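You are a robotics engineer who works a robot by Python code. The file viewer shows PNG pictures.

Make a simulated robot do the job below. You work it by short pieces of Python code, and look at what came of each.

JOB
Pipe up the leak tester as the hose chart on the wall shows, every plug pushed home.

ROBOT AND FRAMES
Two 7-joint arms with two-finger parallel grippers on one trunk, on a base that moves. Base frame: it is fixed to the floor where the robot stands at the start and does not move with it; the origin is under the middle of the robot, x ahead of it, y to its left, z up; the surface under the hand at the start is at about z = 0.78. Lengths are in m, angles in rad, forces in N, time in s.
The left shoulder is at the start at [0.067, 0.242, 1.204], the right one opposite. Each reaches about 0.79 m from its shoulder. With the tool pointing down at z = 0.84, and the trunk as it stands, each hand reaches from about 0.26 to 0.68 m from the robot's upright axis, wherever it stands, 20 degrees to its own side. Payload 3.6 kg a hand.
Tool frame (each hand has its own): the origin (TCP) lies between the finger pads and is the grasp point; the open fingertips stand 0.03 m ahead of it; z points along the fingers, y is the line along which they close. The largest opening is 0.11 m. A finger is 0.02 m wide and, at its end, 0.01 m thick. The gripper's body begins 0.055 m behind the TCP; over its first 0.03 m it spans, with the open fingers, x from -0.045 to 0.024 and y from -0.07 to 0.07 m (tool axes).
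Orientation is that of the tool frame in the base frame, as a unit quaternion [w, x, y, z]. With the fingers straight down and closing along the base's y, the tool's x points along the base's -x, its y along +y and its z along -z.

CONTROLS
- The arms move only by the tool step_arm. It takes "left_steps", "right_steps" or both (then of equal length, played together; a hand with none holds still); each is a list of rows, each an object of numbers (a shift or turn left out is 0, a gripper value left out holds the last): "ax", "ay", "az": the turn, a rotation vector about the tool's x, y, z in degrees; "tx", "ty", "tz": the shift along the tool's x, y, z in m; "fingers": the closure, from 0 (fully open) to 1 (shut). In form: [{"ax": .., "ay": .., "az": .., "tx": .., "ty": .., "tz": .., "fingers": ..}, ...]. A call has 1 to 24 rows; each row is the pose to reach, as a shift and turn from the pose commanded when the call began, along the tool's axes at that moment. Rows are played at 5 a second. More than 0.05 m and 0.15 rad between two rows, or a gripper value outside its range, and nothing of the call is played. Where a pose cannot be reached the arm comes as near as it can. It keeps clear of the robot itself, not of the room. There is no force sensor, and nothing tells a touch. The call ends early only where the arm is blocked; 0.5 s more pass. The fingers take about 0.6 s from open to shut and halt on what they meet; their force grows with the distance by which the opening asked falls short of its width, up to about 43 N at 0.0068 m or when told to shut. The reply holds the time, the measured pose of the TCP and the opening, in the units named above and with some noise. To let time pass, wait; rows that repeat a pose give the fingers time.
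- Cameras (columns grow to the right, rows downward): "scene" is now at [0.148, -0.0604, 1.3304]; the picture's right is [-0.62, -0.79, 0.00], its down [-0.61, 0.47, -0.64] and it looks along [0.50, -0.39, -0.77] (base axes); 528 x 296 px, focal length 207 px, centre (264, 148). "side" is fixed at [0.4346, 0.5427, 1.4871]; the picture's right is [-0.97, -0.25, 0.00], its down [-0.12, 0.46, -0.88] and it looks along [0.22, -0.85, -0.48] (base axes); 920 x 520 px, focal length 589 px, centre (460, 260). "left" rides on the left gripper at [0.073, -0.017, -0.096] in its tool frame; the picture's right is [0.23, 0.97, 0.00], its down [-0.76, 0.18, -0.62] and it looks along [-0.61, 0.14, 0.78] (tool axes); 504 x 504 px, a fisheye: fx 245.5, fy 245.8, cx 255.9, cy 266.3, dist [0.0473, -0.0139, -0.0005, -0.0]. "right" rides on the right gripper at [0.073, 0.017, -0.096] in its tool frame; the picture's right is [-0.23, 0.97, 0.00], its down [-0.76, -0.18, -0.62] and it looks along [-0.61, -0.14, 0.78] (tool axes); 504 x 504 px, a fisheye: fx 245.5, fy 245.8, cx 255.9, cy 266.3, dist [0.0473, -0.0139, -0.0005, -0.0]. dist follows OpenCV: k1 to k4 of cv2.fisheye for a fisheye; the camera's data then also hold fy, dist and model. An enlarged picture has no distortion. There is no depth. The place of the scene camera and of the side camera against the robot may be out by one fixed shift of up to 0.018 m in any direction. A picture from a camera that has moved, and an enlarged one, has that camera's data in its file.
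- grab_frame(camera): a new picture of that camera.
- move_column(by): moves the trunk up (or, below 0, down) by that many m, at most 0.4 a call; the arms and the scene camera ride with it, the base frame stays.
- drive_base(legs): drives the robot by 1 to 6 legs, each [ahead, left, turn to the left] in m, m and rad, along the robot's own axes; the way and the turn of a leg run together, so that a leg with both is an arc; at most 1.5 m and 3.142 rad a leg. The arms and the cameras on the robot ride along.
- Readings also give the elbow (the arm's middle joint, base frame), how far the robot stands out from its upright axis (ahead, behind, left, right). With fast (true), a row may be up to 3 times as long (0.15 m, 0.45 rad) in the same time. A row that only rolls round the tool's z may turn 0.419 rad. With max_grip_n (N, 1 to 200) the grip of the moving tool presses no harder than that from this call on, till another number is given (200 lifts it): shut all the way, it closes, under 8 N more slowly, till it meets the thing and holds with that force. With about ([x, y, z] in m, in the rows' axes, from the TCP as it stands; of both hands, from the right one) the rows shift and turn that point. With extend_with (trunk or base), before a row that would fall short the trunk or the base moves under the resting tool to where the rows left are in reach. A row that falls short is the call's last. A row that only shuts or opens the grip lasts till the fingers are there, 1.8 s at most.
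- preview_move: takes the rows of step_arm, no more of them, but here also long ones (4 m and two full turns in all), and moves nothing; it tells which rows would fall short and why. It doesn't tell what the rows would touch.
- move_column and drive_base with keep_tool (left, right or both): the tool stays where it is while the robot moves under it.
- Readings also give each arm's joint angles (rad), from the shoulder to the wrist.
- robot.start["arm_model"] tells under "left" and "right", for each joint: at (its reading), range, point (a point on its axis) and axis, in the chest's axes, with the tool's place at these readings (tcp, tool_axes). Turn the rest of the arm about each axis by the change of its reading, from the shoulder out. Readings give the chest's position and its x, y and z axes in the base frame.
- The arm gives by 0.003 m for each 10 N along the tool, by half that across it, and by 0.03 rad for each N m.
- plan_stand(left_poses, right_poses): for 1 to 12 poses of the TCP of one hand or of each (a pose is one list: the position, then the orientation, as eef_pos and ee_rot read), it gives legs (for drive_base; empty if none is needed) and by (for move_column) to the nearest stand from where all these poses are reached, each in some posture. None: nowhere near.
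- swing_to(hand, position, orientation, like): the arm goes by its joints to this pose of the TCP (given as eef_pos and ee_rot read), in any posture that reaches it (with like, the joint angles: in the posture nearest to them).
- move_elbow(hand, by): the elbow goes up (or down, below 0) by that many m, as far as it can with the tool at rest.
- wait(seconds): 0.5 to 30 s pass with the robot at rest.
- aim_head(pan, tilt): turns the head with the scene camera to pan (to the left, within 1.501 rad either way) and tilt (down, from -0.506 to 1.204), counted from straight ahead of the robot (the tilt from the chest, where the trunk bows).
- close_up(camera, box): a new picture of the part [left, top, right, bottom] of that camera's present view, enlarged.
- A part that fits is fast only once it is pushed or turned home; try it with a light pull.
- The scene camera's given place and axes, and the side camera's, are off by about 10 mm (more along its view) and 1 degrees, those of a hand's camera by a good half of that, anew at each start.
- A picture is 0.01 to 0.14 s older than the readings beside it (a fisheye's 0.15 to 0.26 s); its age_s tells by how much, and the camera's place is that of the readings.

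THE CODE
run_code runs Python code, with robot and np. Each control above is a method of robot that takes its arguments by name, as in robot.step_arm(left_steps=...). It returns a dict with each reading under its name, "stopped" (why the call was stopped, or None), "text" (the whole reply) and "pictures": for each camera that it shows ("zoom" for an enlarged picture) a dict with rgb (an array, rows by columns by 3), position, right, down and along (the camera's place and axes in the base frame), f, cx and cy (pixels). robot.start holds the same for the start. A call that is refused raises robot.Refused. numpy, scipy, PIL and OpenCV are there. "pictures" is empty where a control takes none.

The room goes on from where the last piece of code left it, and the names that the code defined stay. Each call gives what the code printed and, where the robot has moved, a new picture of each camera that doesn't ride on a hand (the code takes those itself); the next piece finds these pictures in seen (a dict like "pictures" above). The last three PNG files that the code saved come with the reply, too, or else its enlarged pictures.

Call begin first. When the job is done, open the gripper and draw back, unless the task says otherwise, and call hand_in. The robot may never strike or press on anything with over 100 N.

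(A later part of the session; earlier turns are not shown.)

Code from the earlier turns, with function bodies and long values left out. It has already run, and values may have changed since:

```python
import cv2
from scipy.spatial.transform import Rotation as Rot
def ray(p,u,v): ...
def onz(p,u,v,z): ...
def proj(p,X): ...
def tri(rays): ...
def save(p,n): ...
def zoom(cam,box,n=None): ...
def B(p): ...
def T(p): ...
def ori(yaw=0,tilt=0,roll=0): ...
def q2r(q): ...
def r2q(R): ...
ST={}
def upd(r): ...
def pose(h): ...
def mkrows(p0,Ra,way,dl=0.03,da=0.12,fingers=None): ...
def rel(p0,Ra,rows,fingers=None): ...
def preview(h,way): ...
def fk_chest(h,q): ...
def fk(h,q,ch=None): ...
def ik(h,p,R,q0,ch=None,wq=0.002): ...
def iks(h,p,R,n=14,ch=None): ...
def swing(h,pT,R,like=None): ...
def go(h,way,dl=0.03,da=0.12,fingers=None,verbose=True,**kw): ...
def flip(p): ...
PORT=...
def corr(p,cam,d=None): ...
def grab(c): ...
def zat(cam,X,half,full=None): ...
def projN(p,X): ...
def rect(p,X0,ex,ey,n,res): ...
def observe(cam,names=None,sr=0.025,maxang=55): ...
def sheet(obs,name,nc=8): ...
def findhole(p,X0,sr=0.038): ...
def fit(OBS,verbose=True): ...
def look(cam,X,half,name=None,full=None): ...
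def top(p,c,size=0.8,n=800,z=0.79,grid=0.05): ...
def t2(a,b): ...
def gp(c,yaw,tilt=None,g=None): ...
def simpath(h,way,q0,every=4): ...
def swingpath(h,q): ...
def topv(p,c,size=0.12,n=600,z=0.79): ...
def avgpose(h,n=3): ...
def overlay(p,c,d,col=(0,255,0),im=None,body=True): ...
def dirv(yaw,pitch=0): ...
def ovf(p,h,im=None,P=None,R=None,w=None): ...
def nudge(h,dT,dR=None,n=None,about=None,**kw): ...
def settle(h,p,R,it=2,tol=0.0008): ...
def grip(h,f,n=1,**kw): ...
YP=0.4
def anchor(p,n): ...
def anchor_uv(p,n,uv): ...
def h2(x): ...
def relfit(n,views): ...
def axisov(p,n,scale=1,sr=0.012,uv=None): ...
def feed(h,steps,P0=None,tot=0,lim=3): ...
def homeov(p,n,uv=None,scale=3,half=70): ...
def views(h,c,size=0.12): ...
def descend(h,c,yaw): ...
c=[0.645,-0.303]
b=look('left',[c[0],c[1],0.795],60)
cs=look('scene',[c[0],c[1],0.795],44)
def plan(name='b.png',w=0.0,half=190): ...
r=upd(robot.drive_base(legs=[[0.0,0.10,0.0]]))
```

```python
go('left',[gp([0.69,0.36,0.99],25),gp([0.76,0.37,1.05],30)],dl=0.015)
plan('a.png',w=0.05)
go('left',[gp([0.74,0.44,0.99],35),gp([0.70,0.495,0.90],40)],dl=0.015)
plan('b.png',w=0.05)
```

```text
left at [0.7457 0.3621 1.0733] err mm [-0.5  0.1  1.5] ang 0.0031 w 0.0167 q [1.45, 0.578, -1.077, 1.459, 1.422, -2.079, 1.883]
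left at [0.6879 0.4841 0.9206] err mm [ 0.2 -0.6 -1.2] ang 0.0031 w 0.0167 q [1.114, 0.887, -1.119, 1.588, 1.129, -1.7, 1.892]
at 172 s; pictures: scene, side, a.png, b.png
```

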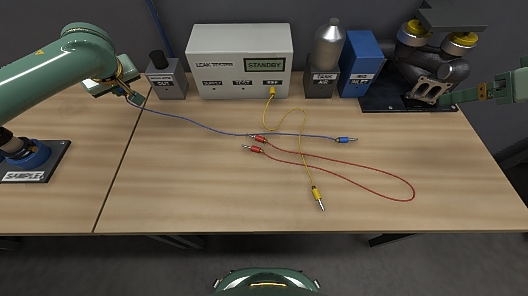

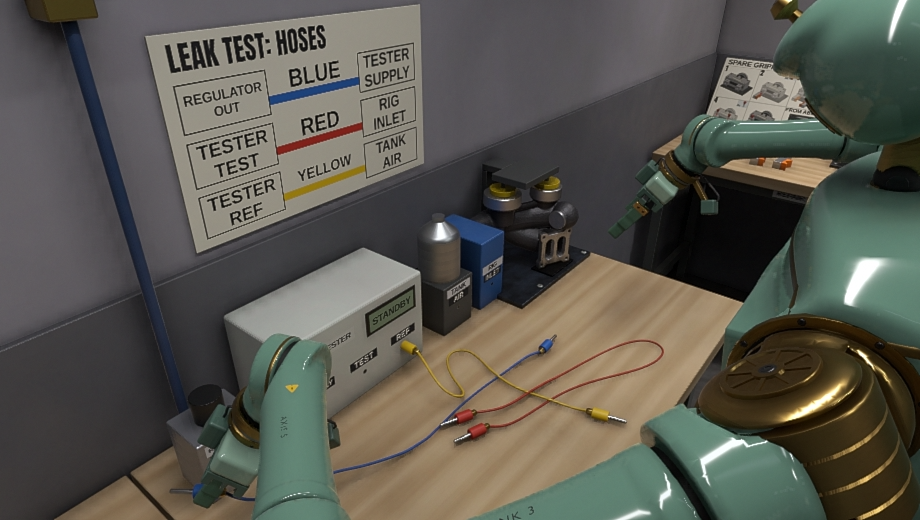

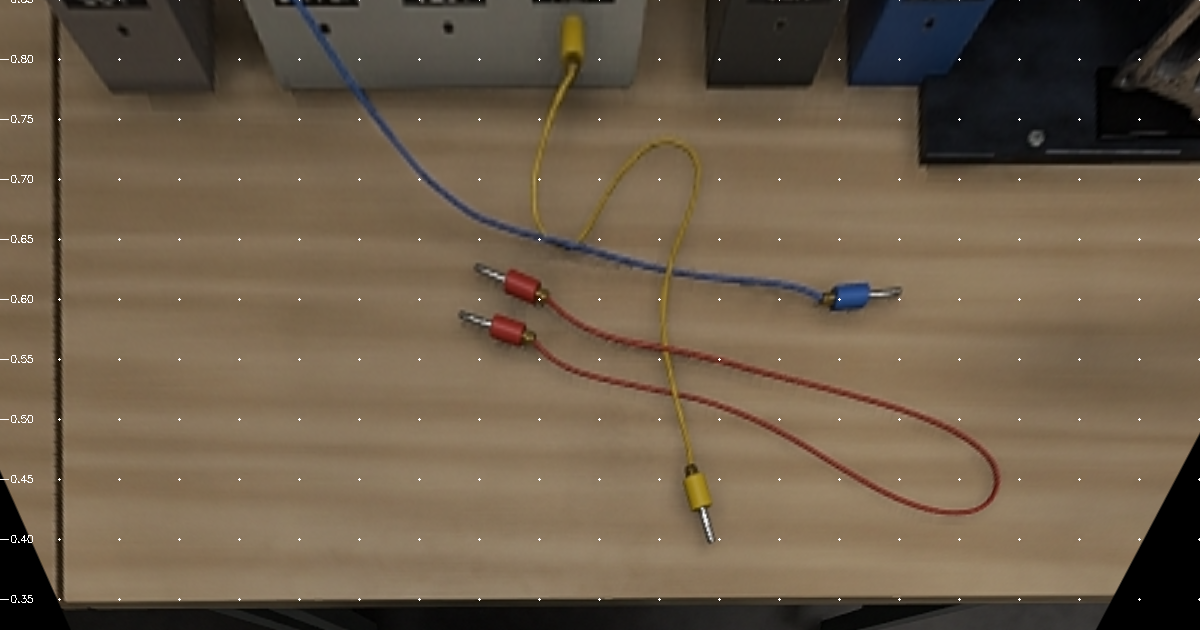

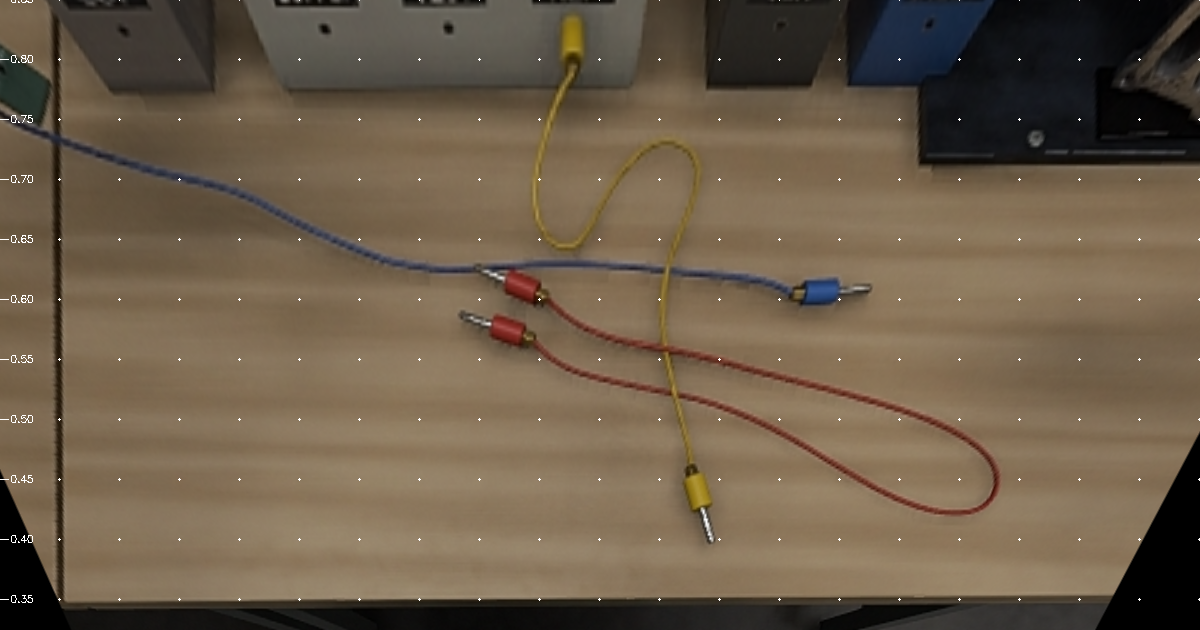

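```python
go('left',[gp([0.71,0.44,1.0],30),gp([0.79,0.39,1.11],25)],dl=0.015)
plan('a.png',w=0.05)
go('left',[gp([0.76,0.37,1.03],20),gp([0.71,0.38,0.96],10),gp([0.70,0.40,0.88],0),gp([0.70,0.418,0.84],0)],dl=0.015)
plan('b.png',w=0.05)
```

```text
left at [0.7742 0.3839 1.1322] err mm [-1.3  0.6  0.4] ang 0.0033 w 0.0167 q [1.576, 0.553, -1.038, 1.279, 1.456, -2.018, 1.623]
left at [0.6838 0.4194 0.8633] err mm [-0.2  1.4  1.5] ang 0.0044 w 0.0167 q [0.956, 0.911, -1.101, 1.623, 1.019, -1.148, 1.105]
at 181 s; pictures: scene, side, a.png, b.png
```

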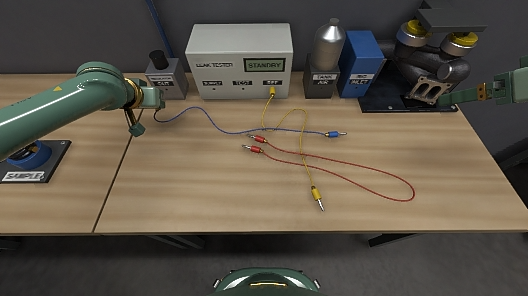

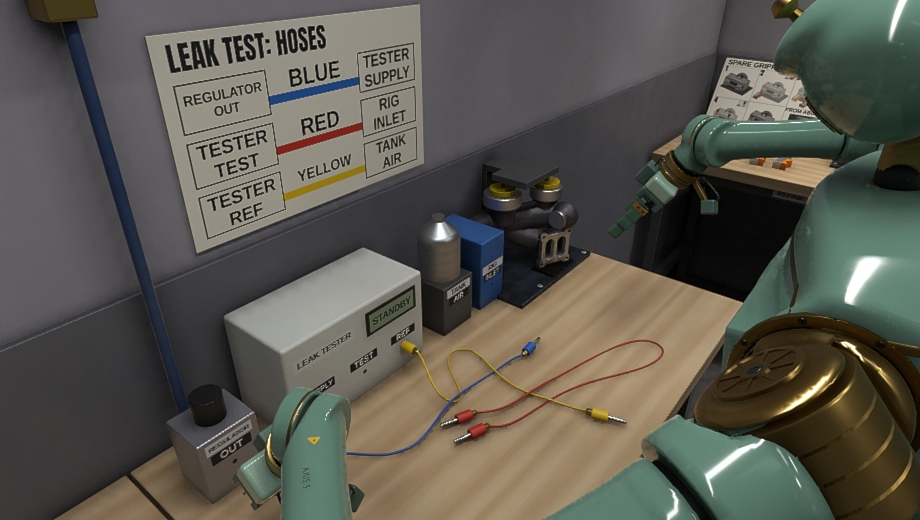

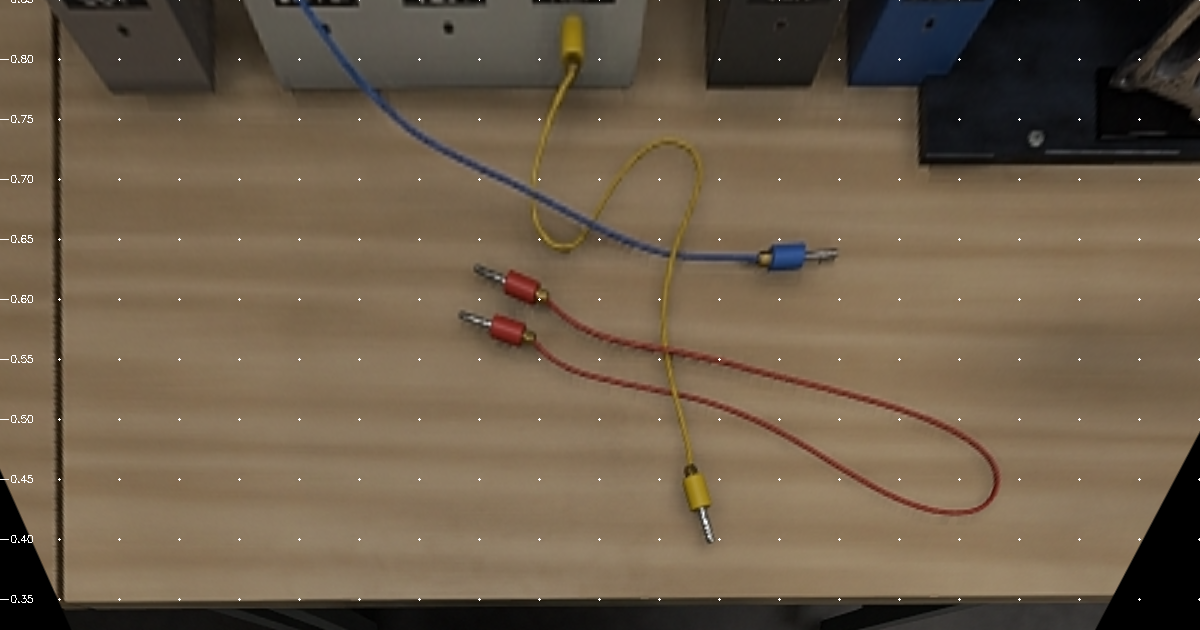

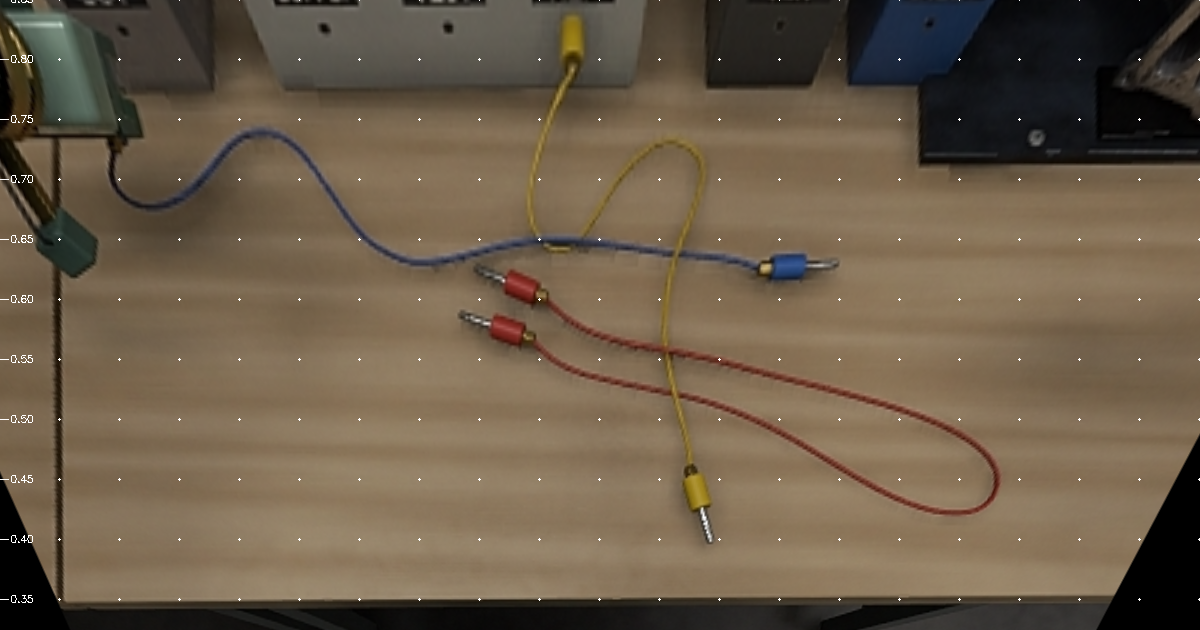

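```python
r=upd(robot.drive_base(legs=[[0.0,0.12,0.0]],keep_tool='left')); upd(robot.wait(seconds=0.5)); print(T(ST['robot x, y, heading'][:2]+[0]),ST['robot x, y, heading'][2],r['stopped'],T(pose('left')[0]),T(pose('right')[0]))
def standoff(h,n):
    p,R=gp(PORT[n]-dirv(YP)*0.057-[0,0,0.0005],YP); go(h,[(p,R)],dl=0.012); settle(h,p,R,1)
standoff('left','reg')
go('right',[([0.60,0.08,0.98],ori(50,35)),([0.67,0.245,0.885],ori(65,35))],fingers=0)
def tripics(h,o,n,side=True):
    upd(robot.wait(seconds=0.5)); X=PORT[n]+[-0.02,0,0]; V={}
    V['own']=look(h,PORT[n]+[-0.01,0,0],42); V['oth']=look(o,X,30)
    save(axisov(V['own'],n,2,uv=proj(V['own'],B(PORT[n])))[0] if 0 else cv2.resize((255*(V['own']['rgb']/255.)**0.7).astype(np.uint8),None,fx=2,fy=2,interpolation=cv2.INTER_CUBIC),'a.png')
    im,V['oth_uv']=axisov(V['oth'],n,2); save(im,'b.png')
    if side: V['side']=look('side',X,40); im,V['side_uv']=axisov(V['side'],n); save(im,'c.png')
    return V
V=tripics('left','right','reg')
```

```text
[0.0968 0.2154 0.    ] -0.434 None [0.6841 0.4214 0.8639] [ 0.5481 -0.186   1.0265]
left at [0.7067 0.4165 0.8513] err mm [ 1.2 -1.3 -0. ] ang 0.004 w 0.0167 q [1.004, 0.593, -1.154, 1.524, 0.904, -1.339, 1.321]
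settled left [0.7044 0.4179 0.8513] err mm [-1.   0.2 -0. ] ang 0.0031
right at [0.6699 0.2443 0.884 ] err mm [-0.1 -0.7 -1. ] ang 0.0048 w 0.1101 q [1.335, 0.279, -1.517, 1.302, 1.567, -0.962, 0.124]
right hole [690.5 448.1] 0.98
side hole [366.1 179. ] 0.94
at 193 s; pictures: scene, side, a.png, b.png, c.png
```

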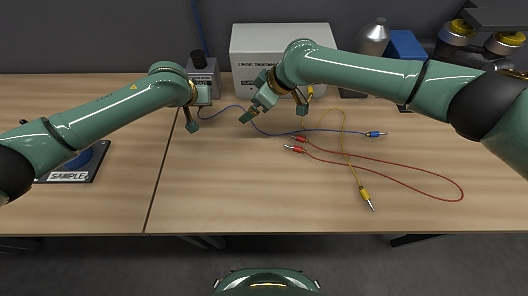

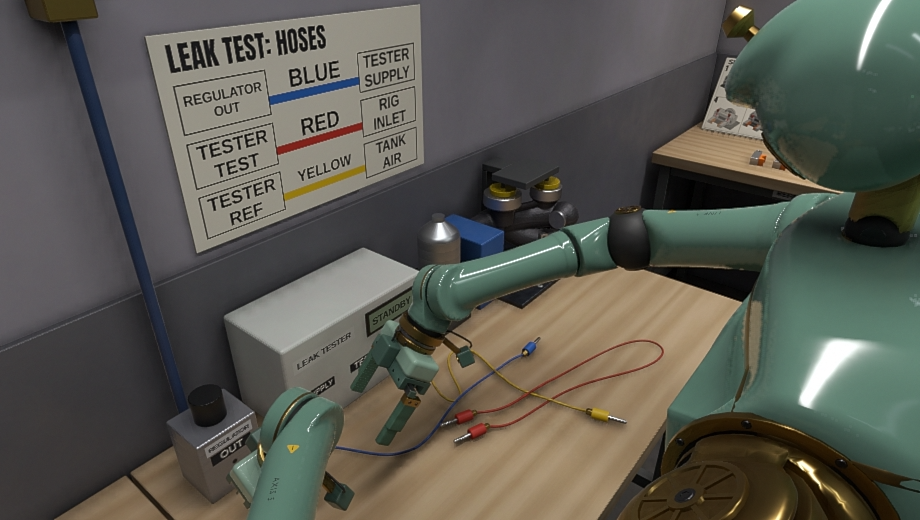

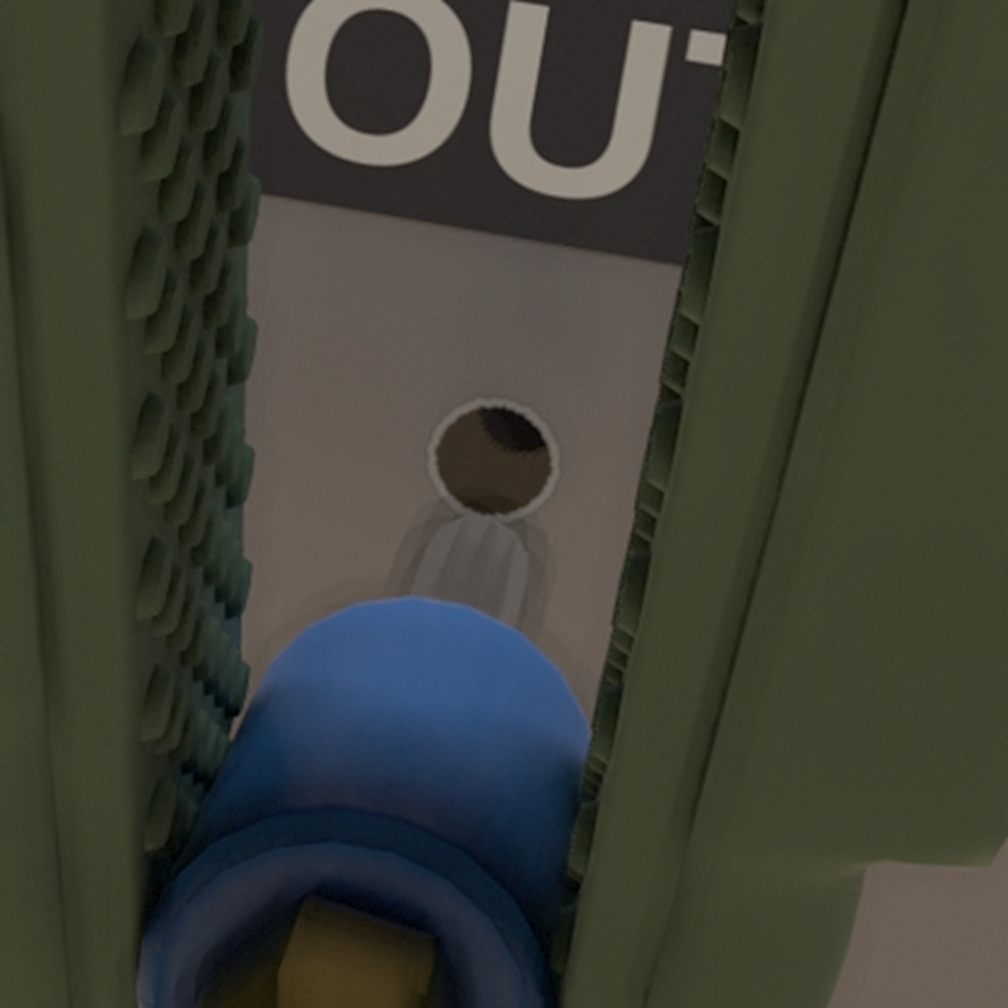

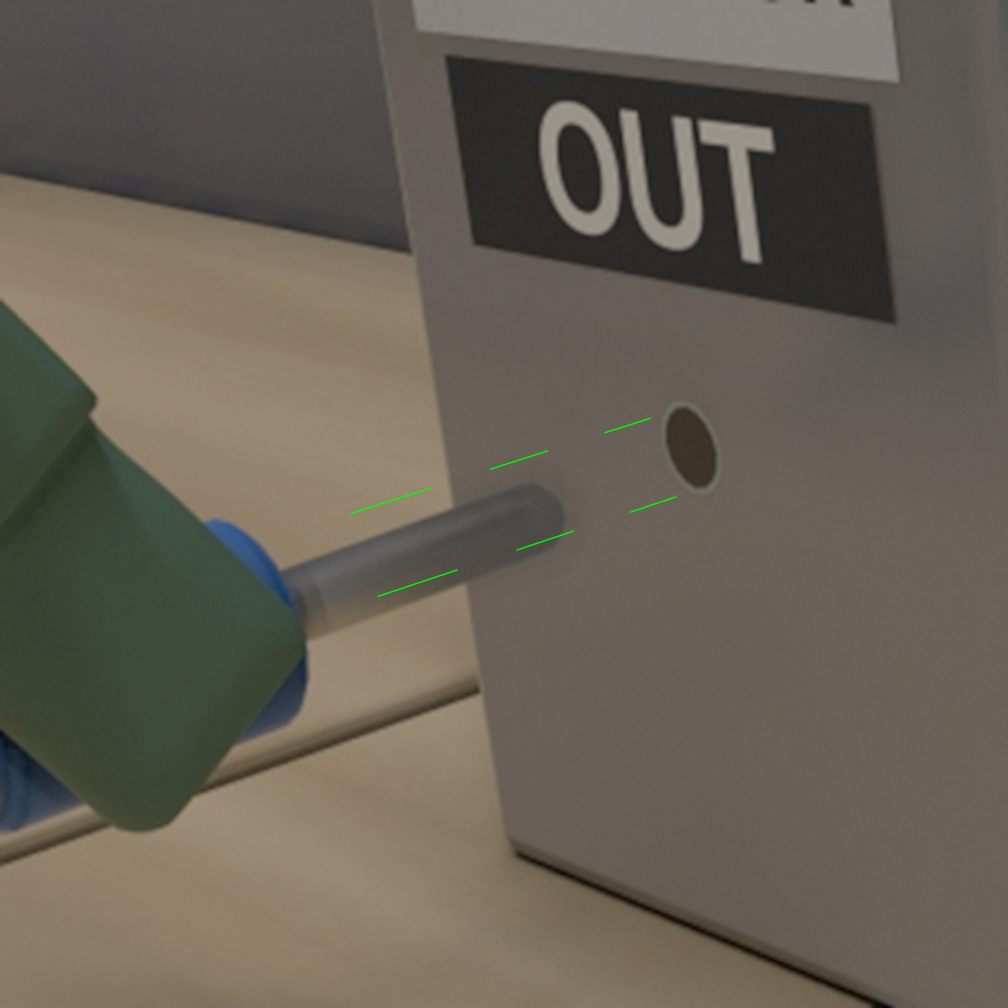

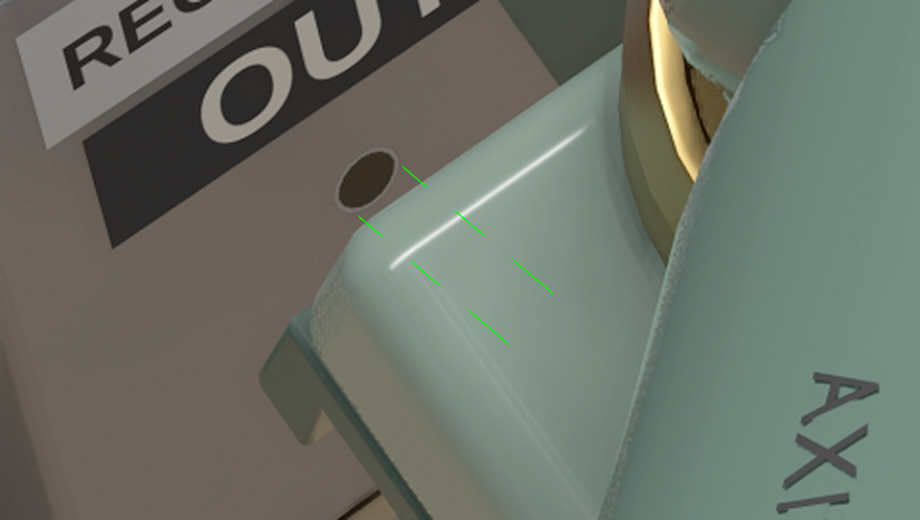

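```python
off=relfit('reg',[(V['own'],h2((494,460)),h2((476,566)),None),(V['oth'],V['oth_uv'],h2((535,517)),h2((305,602)))])
def close_in(h,o,n,off,gap=0.0045,side=False):
    Pm=avgpose(h,2)[0]; d=-dirv(YP)*gap-off; nudge(h,d,n=3); print('cmd',(d*1000).round(1),'meas',((avgpose(h,2)[0]-Pm)*1000).round(1))
    return tripics(h,o,n,side)
V2=close_in('left','right','reg',off)
```

```text
tip - hole mm [-17.4   -0.87  -1.39] res [0.09 0.09]
 pitch if yaw is nominal 1.9 n [-0.0335  0.3401  0.9398]
cmd [12.9  0.8  1.4] meas [13.1  0.5  2.6]
right hole [687.7 448.3] 0.89
at 196 s; pictures: scene, side, a.png, b.png
```

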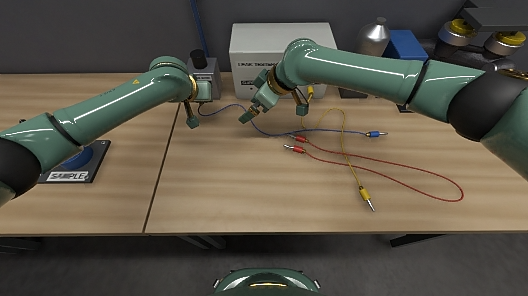

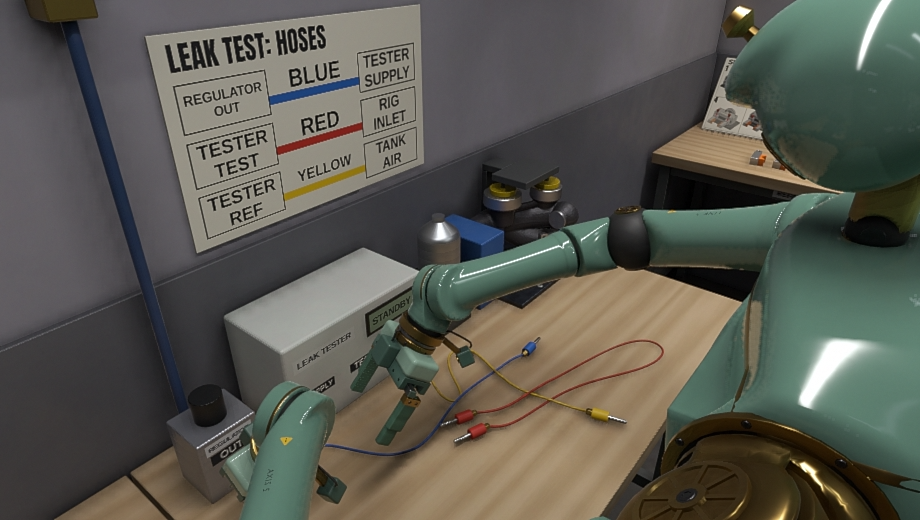

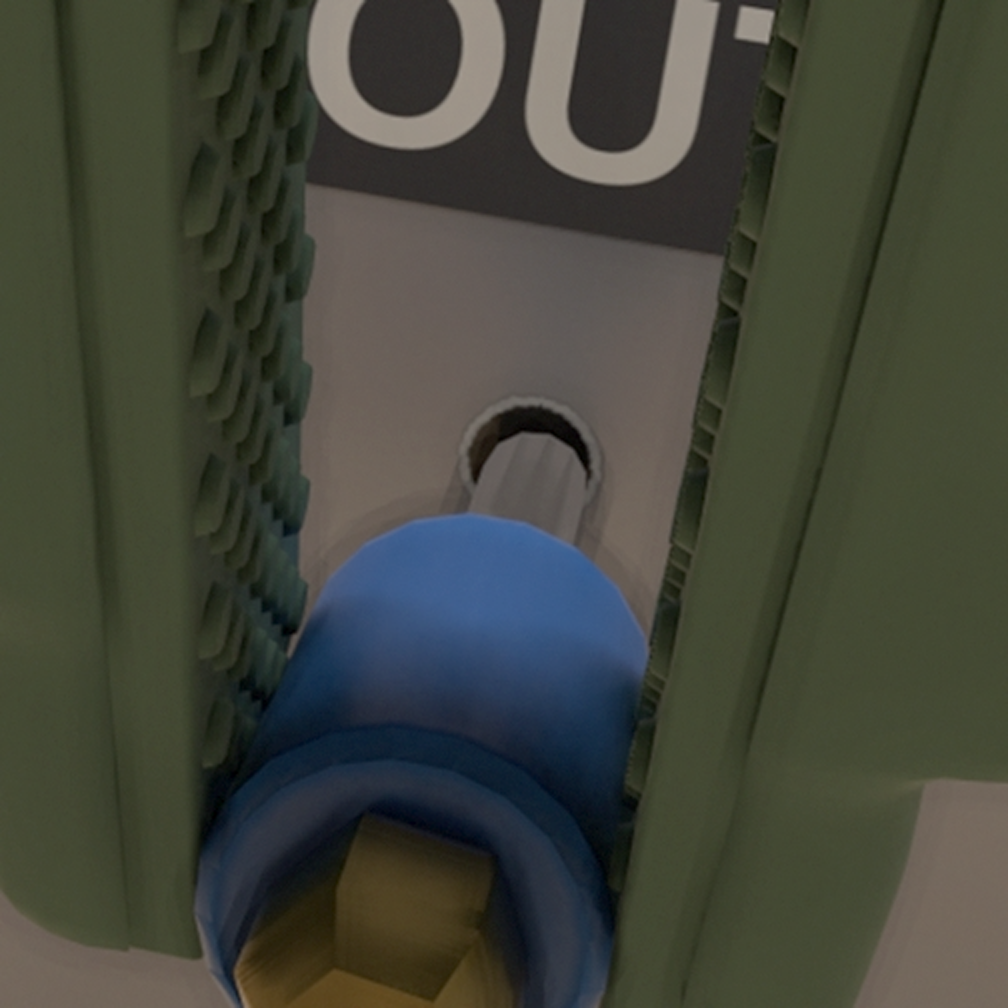

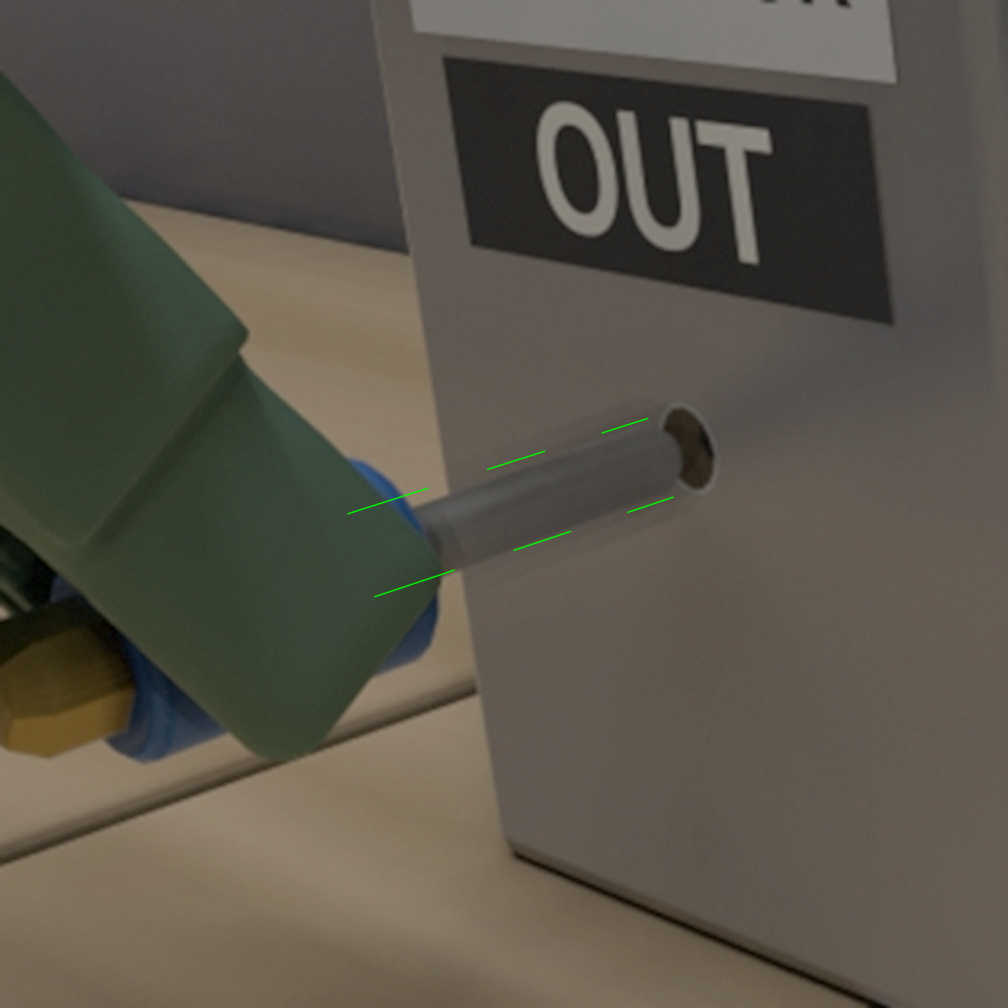

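```python
P0,tot=feed('left',[0.007])
nudge('left',[0,0,0],Rot.from_rotvec(B([0,1,0])*np.radians(1.2)),n=2,about=PORT['reg'])
P0,tot=feed('left',[0.007,0.008,0.005,0.005,0.003],P0,tot,5.5)
def oth(o,n): return look(o,PORT[n]+[-0.02,0,0],30)
S=[oth('right','reg')]
save(S[0],'a.png')
```

```text
cmd 7.0 meas [ 6.9  0.7 -1.1] u 0.7245 rot [ 0.03  0.12 -0.05] w 0.0167
cmd 14.0 meas [12.8  0.2  0.9] u 0.7304 rot [ 0.03  1.24 -0.01] w 0.0167
cmd 22.0 meas [21.5  1.   1. ] u 0.7391 rot [ 0.1   1.56 -0.03] w 0.0167
cmd 27.0 meas [22.7  1.4  1. ] u 0.7403 rot [-0.22  1.9  -0.1 ] w 0.0167
cmd 32.0 meas [29.   2.4  2.2] u 0.7466 rot [-0.11  1.86  0.07] w 0.0167
cmd 35.0 meas [32.3  0.8  2. ] u 0.7499 rot [-0.14  1.81  0.02] w 0.0167
at 210 s; pictures: scene, side, a.png
```

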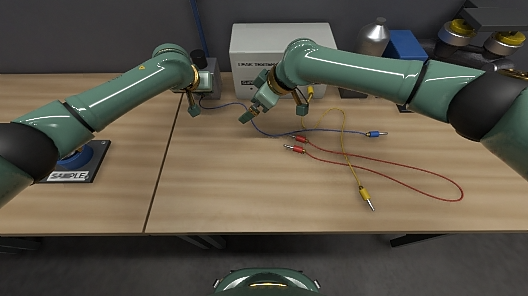

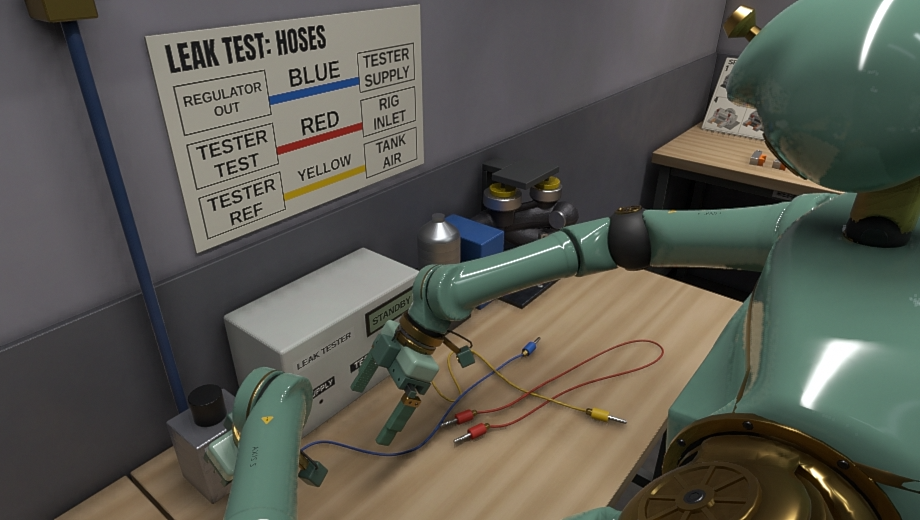

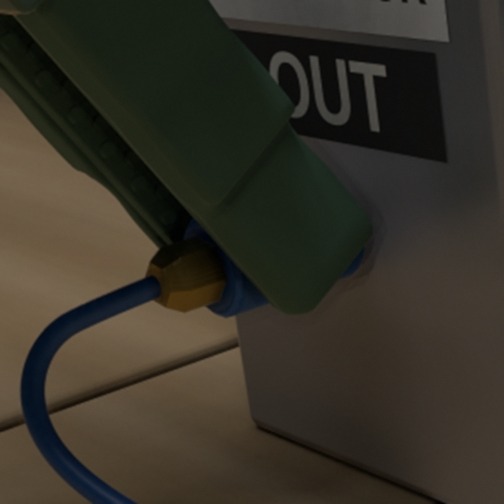

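```python
def track(a,b,box):
    x0,y0,x1,y1=box; t=a['rgb'][y0:y1,x0:x1].astype(np.float32); m=cv2.matchTemplate(b['rgb'].astype(np.float32),t,cv2.TM_CCOEFF_NORMED)
    y,x=np.unravel_index(m.argmax(),m.shape)
    def sub(l,c,r): return 0.5*(l-r)/(l-2*c+r)
    return np.array([x+sub(*m[y,x-1:x+2])-x0,y+sub(*m[y-1:y+2,x])-y0])
def press(h,o,n,P0,tot,steps,nutbox,labbox,S):
    for st in steps:
        P0,tot=feed(h,[st],P0,tot,12); S.append(oth(o,n))
        d=track(S[0],S[-1],nutbox)-track(S[0],S[-1],labbox)
        sc_=np.linalg.norm(proj(S[0],B(PORT[n]-dirv(YP)*0.031))-proj(S[0],B(PORT[n]-dirv(YP)*0.030)))
        print('   nut moved mm',(d/sc_).round(2))
    return tot
tot=press('left','right','reg',P0,tot,[0.002,0.002,0.002],(150,245,225,310),(350,55,440,150),S)
save(S[-1],'a.png')
```

```text
cmd 37.0 meas [32.8  1.7  1.6] u 0.7504 rot [-0.22  1.9  -0.1 ] w 0.0167
   nut moved mm [ 1.89 -0.6 ]
cmd 39.0 meas [32.9  1.6  1.6] u 0.7505 rot [-0.11  1.88 -0.13] w 0.0167
   nut moved mm [ 1.91 -0.77]
cmd 41.0 meas [33.   1.7  1.8] u 0.7506 rot [-0.15  2.07 -0.  ] w 0.0167
   nut moved mm [ 1.95 -0.92]
at 214 s; pictures: scene, side, a.png
```

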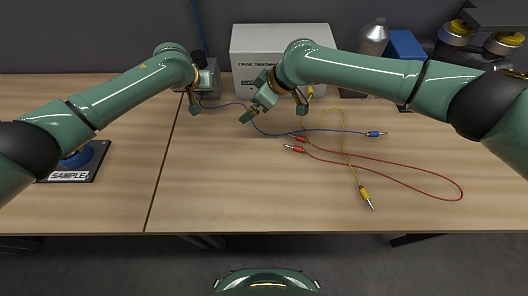

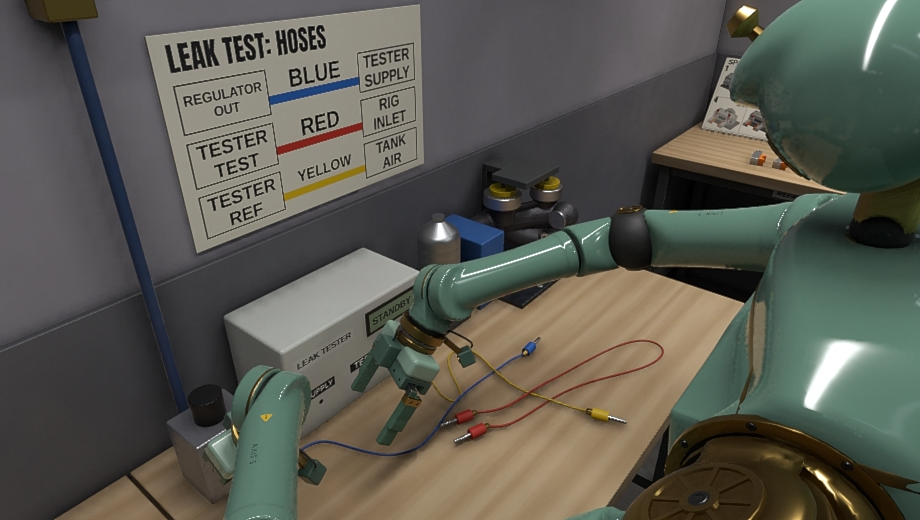

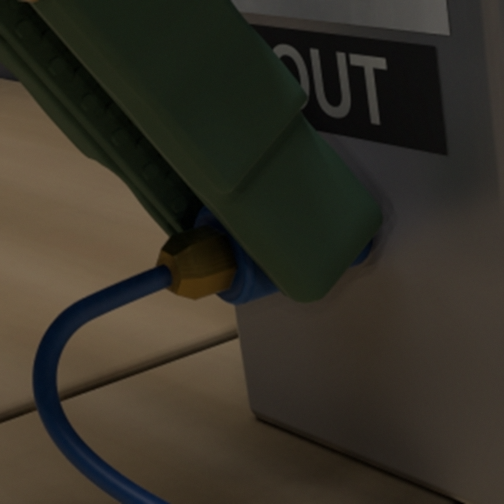

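```python
tot=press('left','right','reg',P0,tot,[-0.0105,0.008,-0.005],(150,245,225,310),(350,55,440,150),S)
def release(h):
    grip(h,0.66)
    p0,R_=pose(h); go(h,[(T(p0)+[-0.012,0,0.03],R_),(T(p0)+[-0.05,0,0.09],R_)],dl=0.012)
release('left')
vc=oth('right','reg'); save(cv2.resize(vc['rgb'],None,fx=2,fy=2,interpolation=cv2.INTER_CUBIC),'a.png')
go('left',[([0.60,0.55,0.98],ori(-20,35))])
vs=look('side',PORT['reg']+[-0.02,0,0],40,'b.png'); save(homeov(vs,'reg',V['side_uv'],3,110),'c.png')
```

```text
cmd 30.5 meas [32.6  1.7  1.2] u 0.7502 rot [ 0.03  1.24 -0.01] w 0.0167
   nut moved mm [ 1.85 -0.06]
cmd 38.5 meas [32.8  1.6  1.5] u 0.7504 rot [-0.1   1.74  0.01] w 0.0167
   nut moved mm [ 1.92 -0.69]
cmd 33.5 meas [32.6  1.7  1.2] u 0.7502 rot [-0.11  1.25 -0.08] w 0.0167
   nut moved mm [ 1.95 -0.15]
width 0.0374
left at [0.7016 0.421  0.944 ] err mm [0.6 1.  0.9] ang 0.0019 w 0.0374 q [1.129, 0.651, -1.082, 1.691, 1.157, -1.621, 1.401]
left at [0.5994 0.5473 0.9795] err mm [-0.6 -2.7 -0.5] ang 0.0036 w 0.0374 q [0.948, 1.285, -0.932, 2.058, 1.438, -1.19, 0.757]
at 225 s; pictures: scene, side, a.png, b.png, c.png
```

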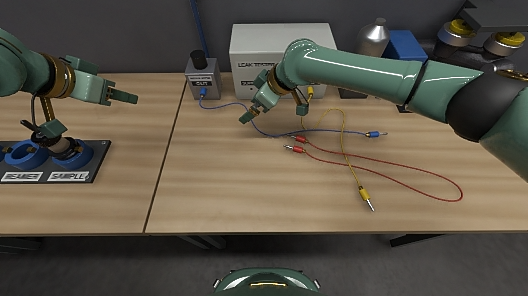

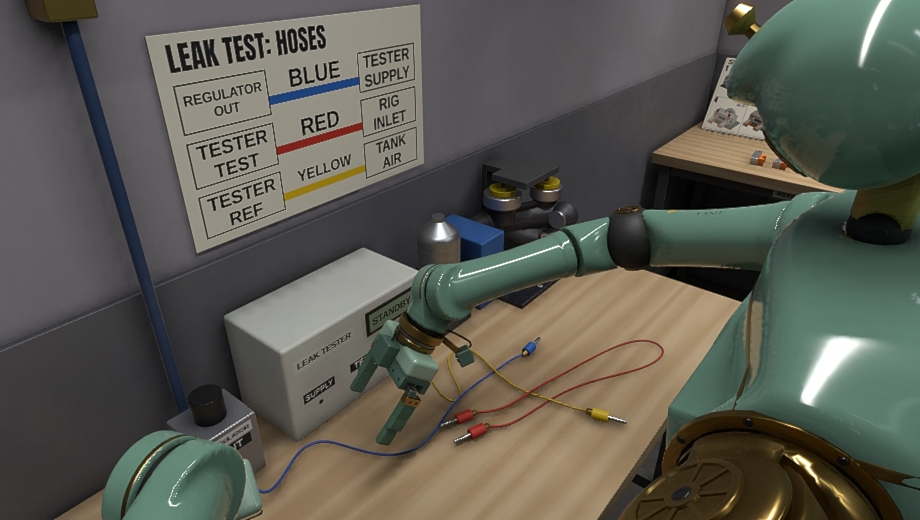

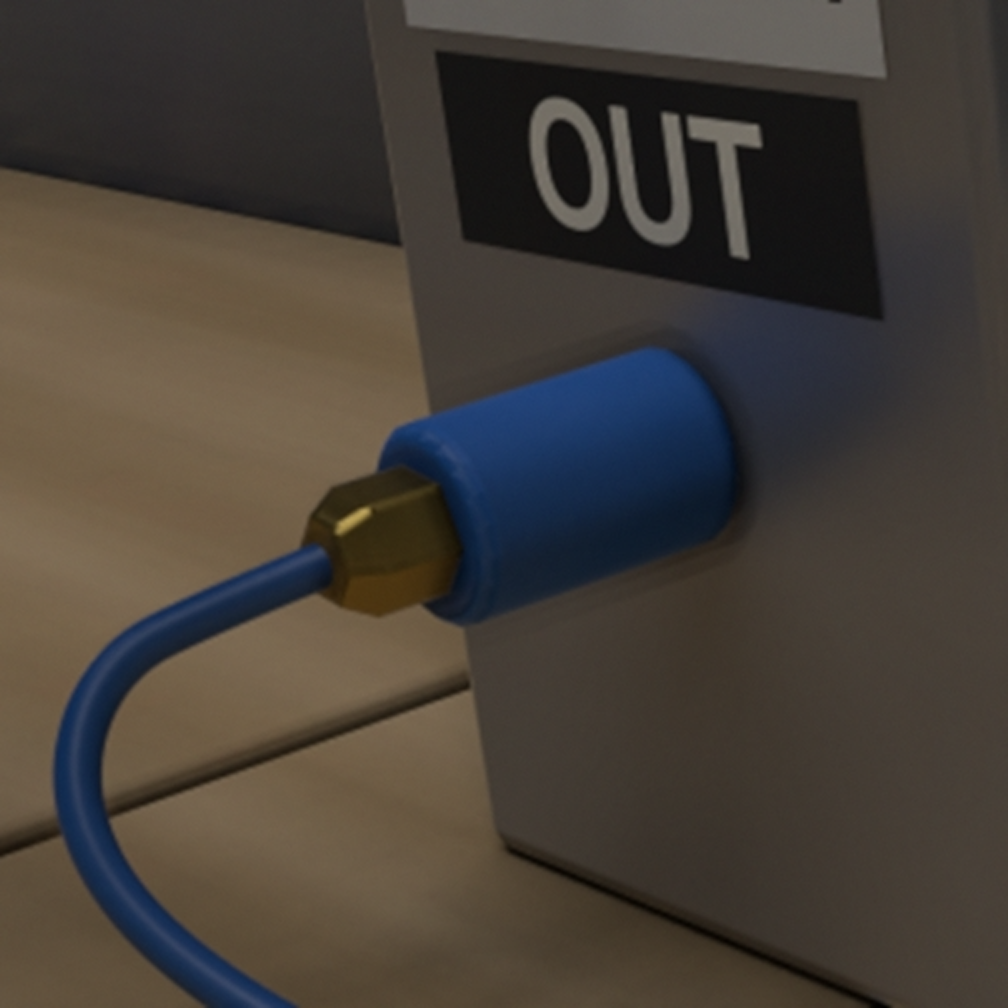

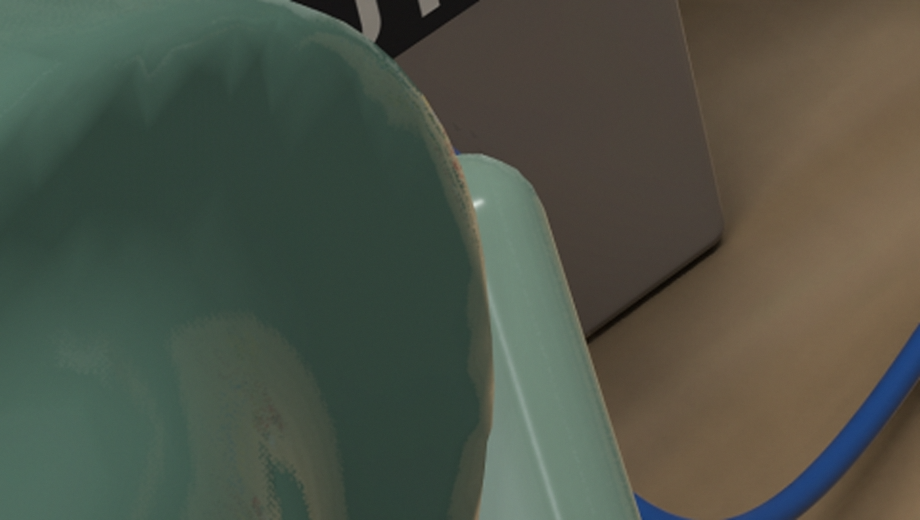

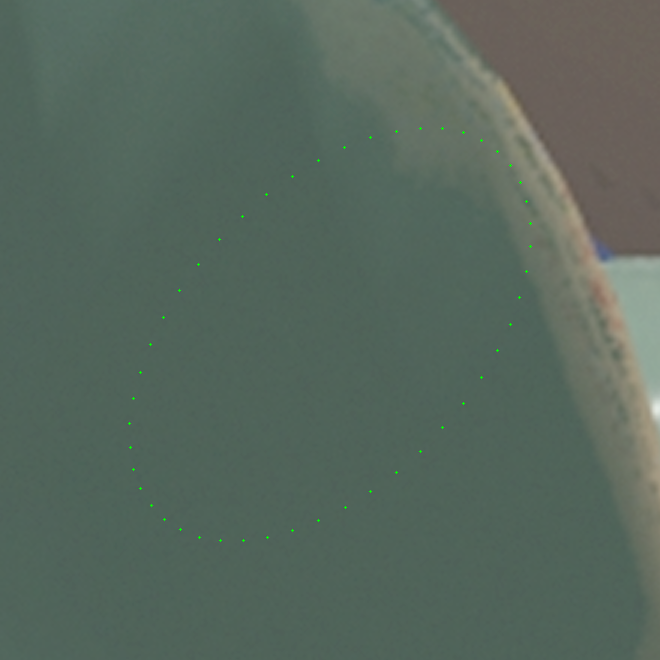

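```python
SIDEUV={'ref':((404.2,232.6),0.012),'reg':(V['side_uv'],0.02)}
go('left',[([0.55,0.55,1.05],ori(-10,35))])
go('right',[([0.63,0.2,0.97],ori(68,35))],fingers=0.69)
r=upd(robot.drive_base(legs=[[0.003,-0.115,0.005]])); upd(robot.wait(seconds=0.5)); print(T(ST['robot x, y, heading'][:2]+[0]),ST['robot x, y, heading'][2],r['stopped'])
go('right',[gp([0.61,0.1137,0.86],71.5)]); upd(robot.wait(seconds=0.5))
z,zs,zd=views('right',[0.60,0.12,0.789])
vs=look('side',PORT['reg']+[-0.02,0,0],40); save(homeov(vs,'reg',SIDEUV['reg'][0],3,110),'c.png')
```

```text
left at [0.551  0.5505 1.049 ] err mm [ 1.   0.5 -1. ] ang 0.003 w 0.0374 q [1.051, 1.428, -0.864, 2.299, 1.562, -1.421, 1.127]
right at [0.6284 0.2013 0.9725] err mm [-1.6  1.3  2.5] ang 0.0088 w 0.0338 q [1.463, 0.51, -1.484, 1.676, 1.674, -1.11, 0.272]
[0.1014 0.1009 0.    ] -0.423 None
right at [0.6056 0.0969 0.8816] err mm [ 0.7 -1.6 -0.2] ang 0.0023 w 0.0338 q [1.279, 0.476, -1.525, 1.627, 1.508, -0.976, 0.152]
at 232 s; pictures: scene, side, a.png, c.png
```

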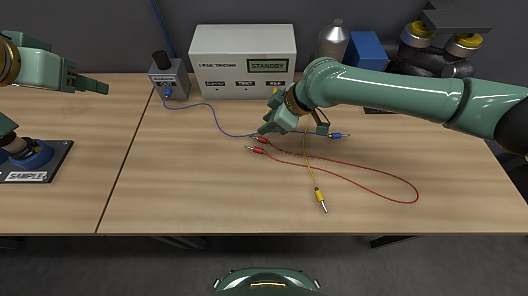

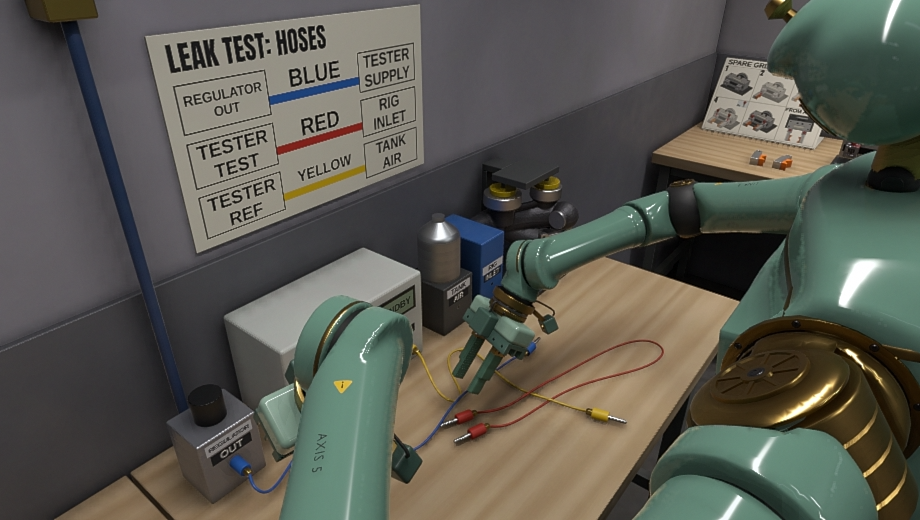

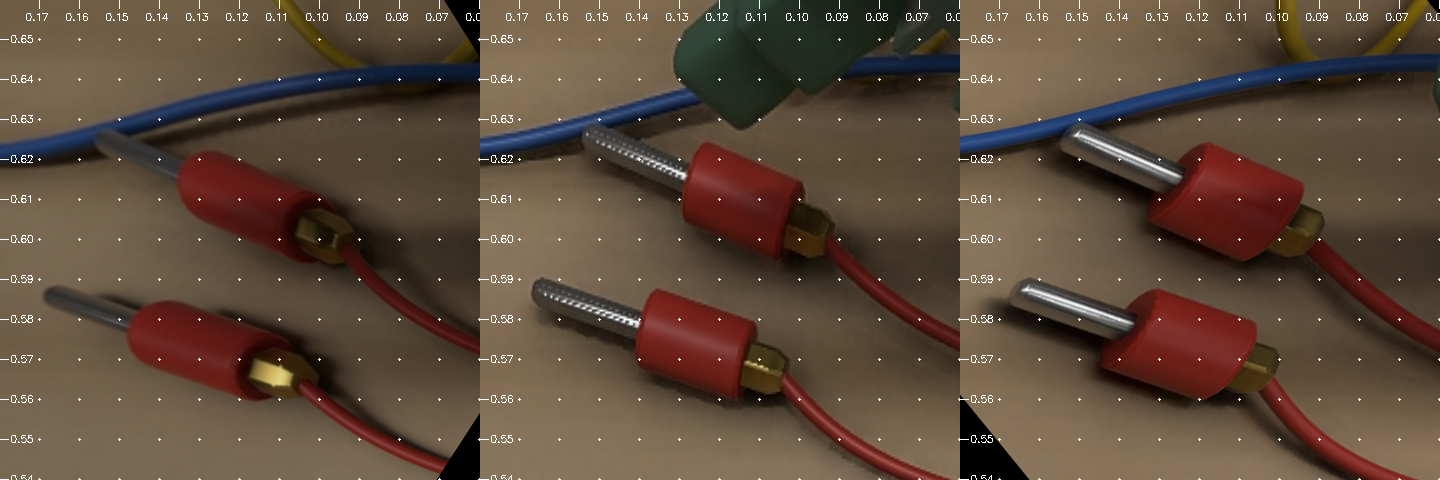

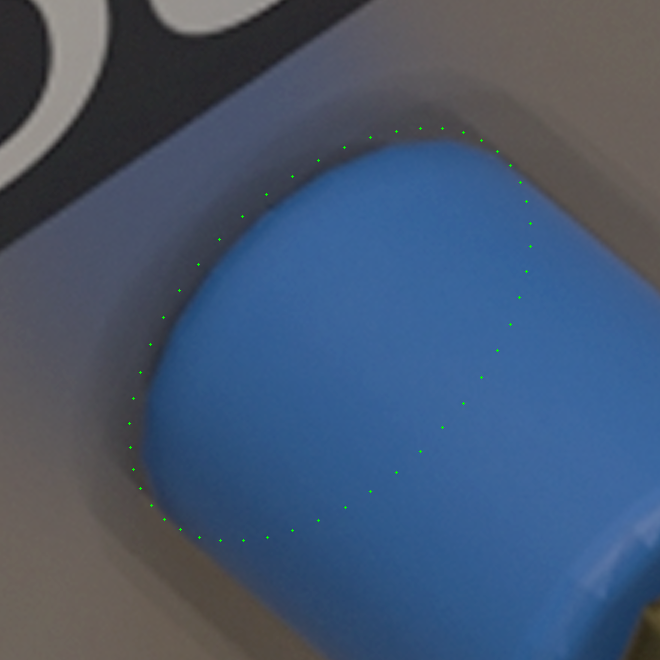

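```python
grip('right',0.725)
descend('right',[0.609,0.114],68.0)
```

```text
width 0.0299
right at [0.6035 0.1002 0.8342] err mm [0.5 1.1 0.4] ang 0.0048 w 0.0299 q [1.185, 0.44, -1.541, 1.559, 1.356, -0.895, 0.197]
settled right [0.6044 0.0993 0.8316] err mm [ 1.4  0.1 -2.2] ang 0.0043
settled right [0.6036 0.0997 0.8112] err mm [ 0.6  0.5 -0.3] ang 0.0043
at 241 s; pictures: scene, side, a.png
```

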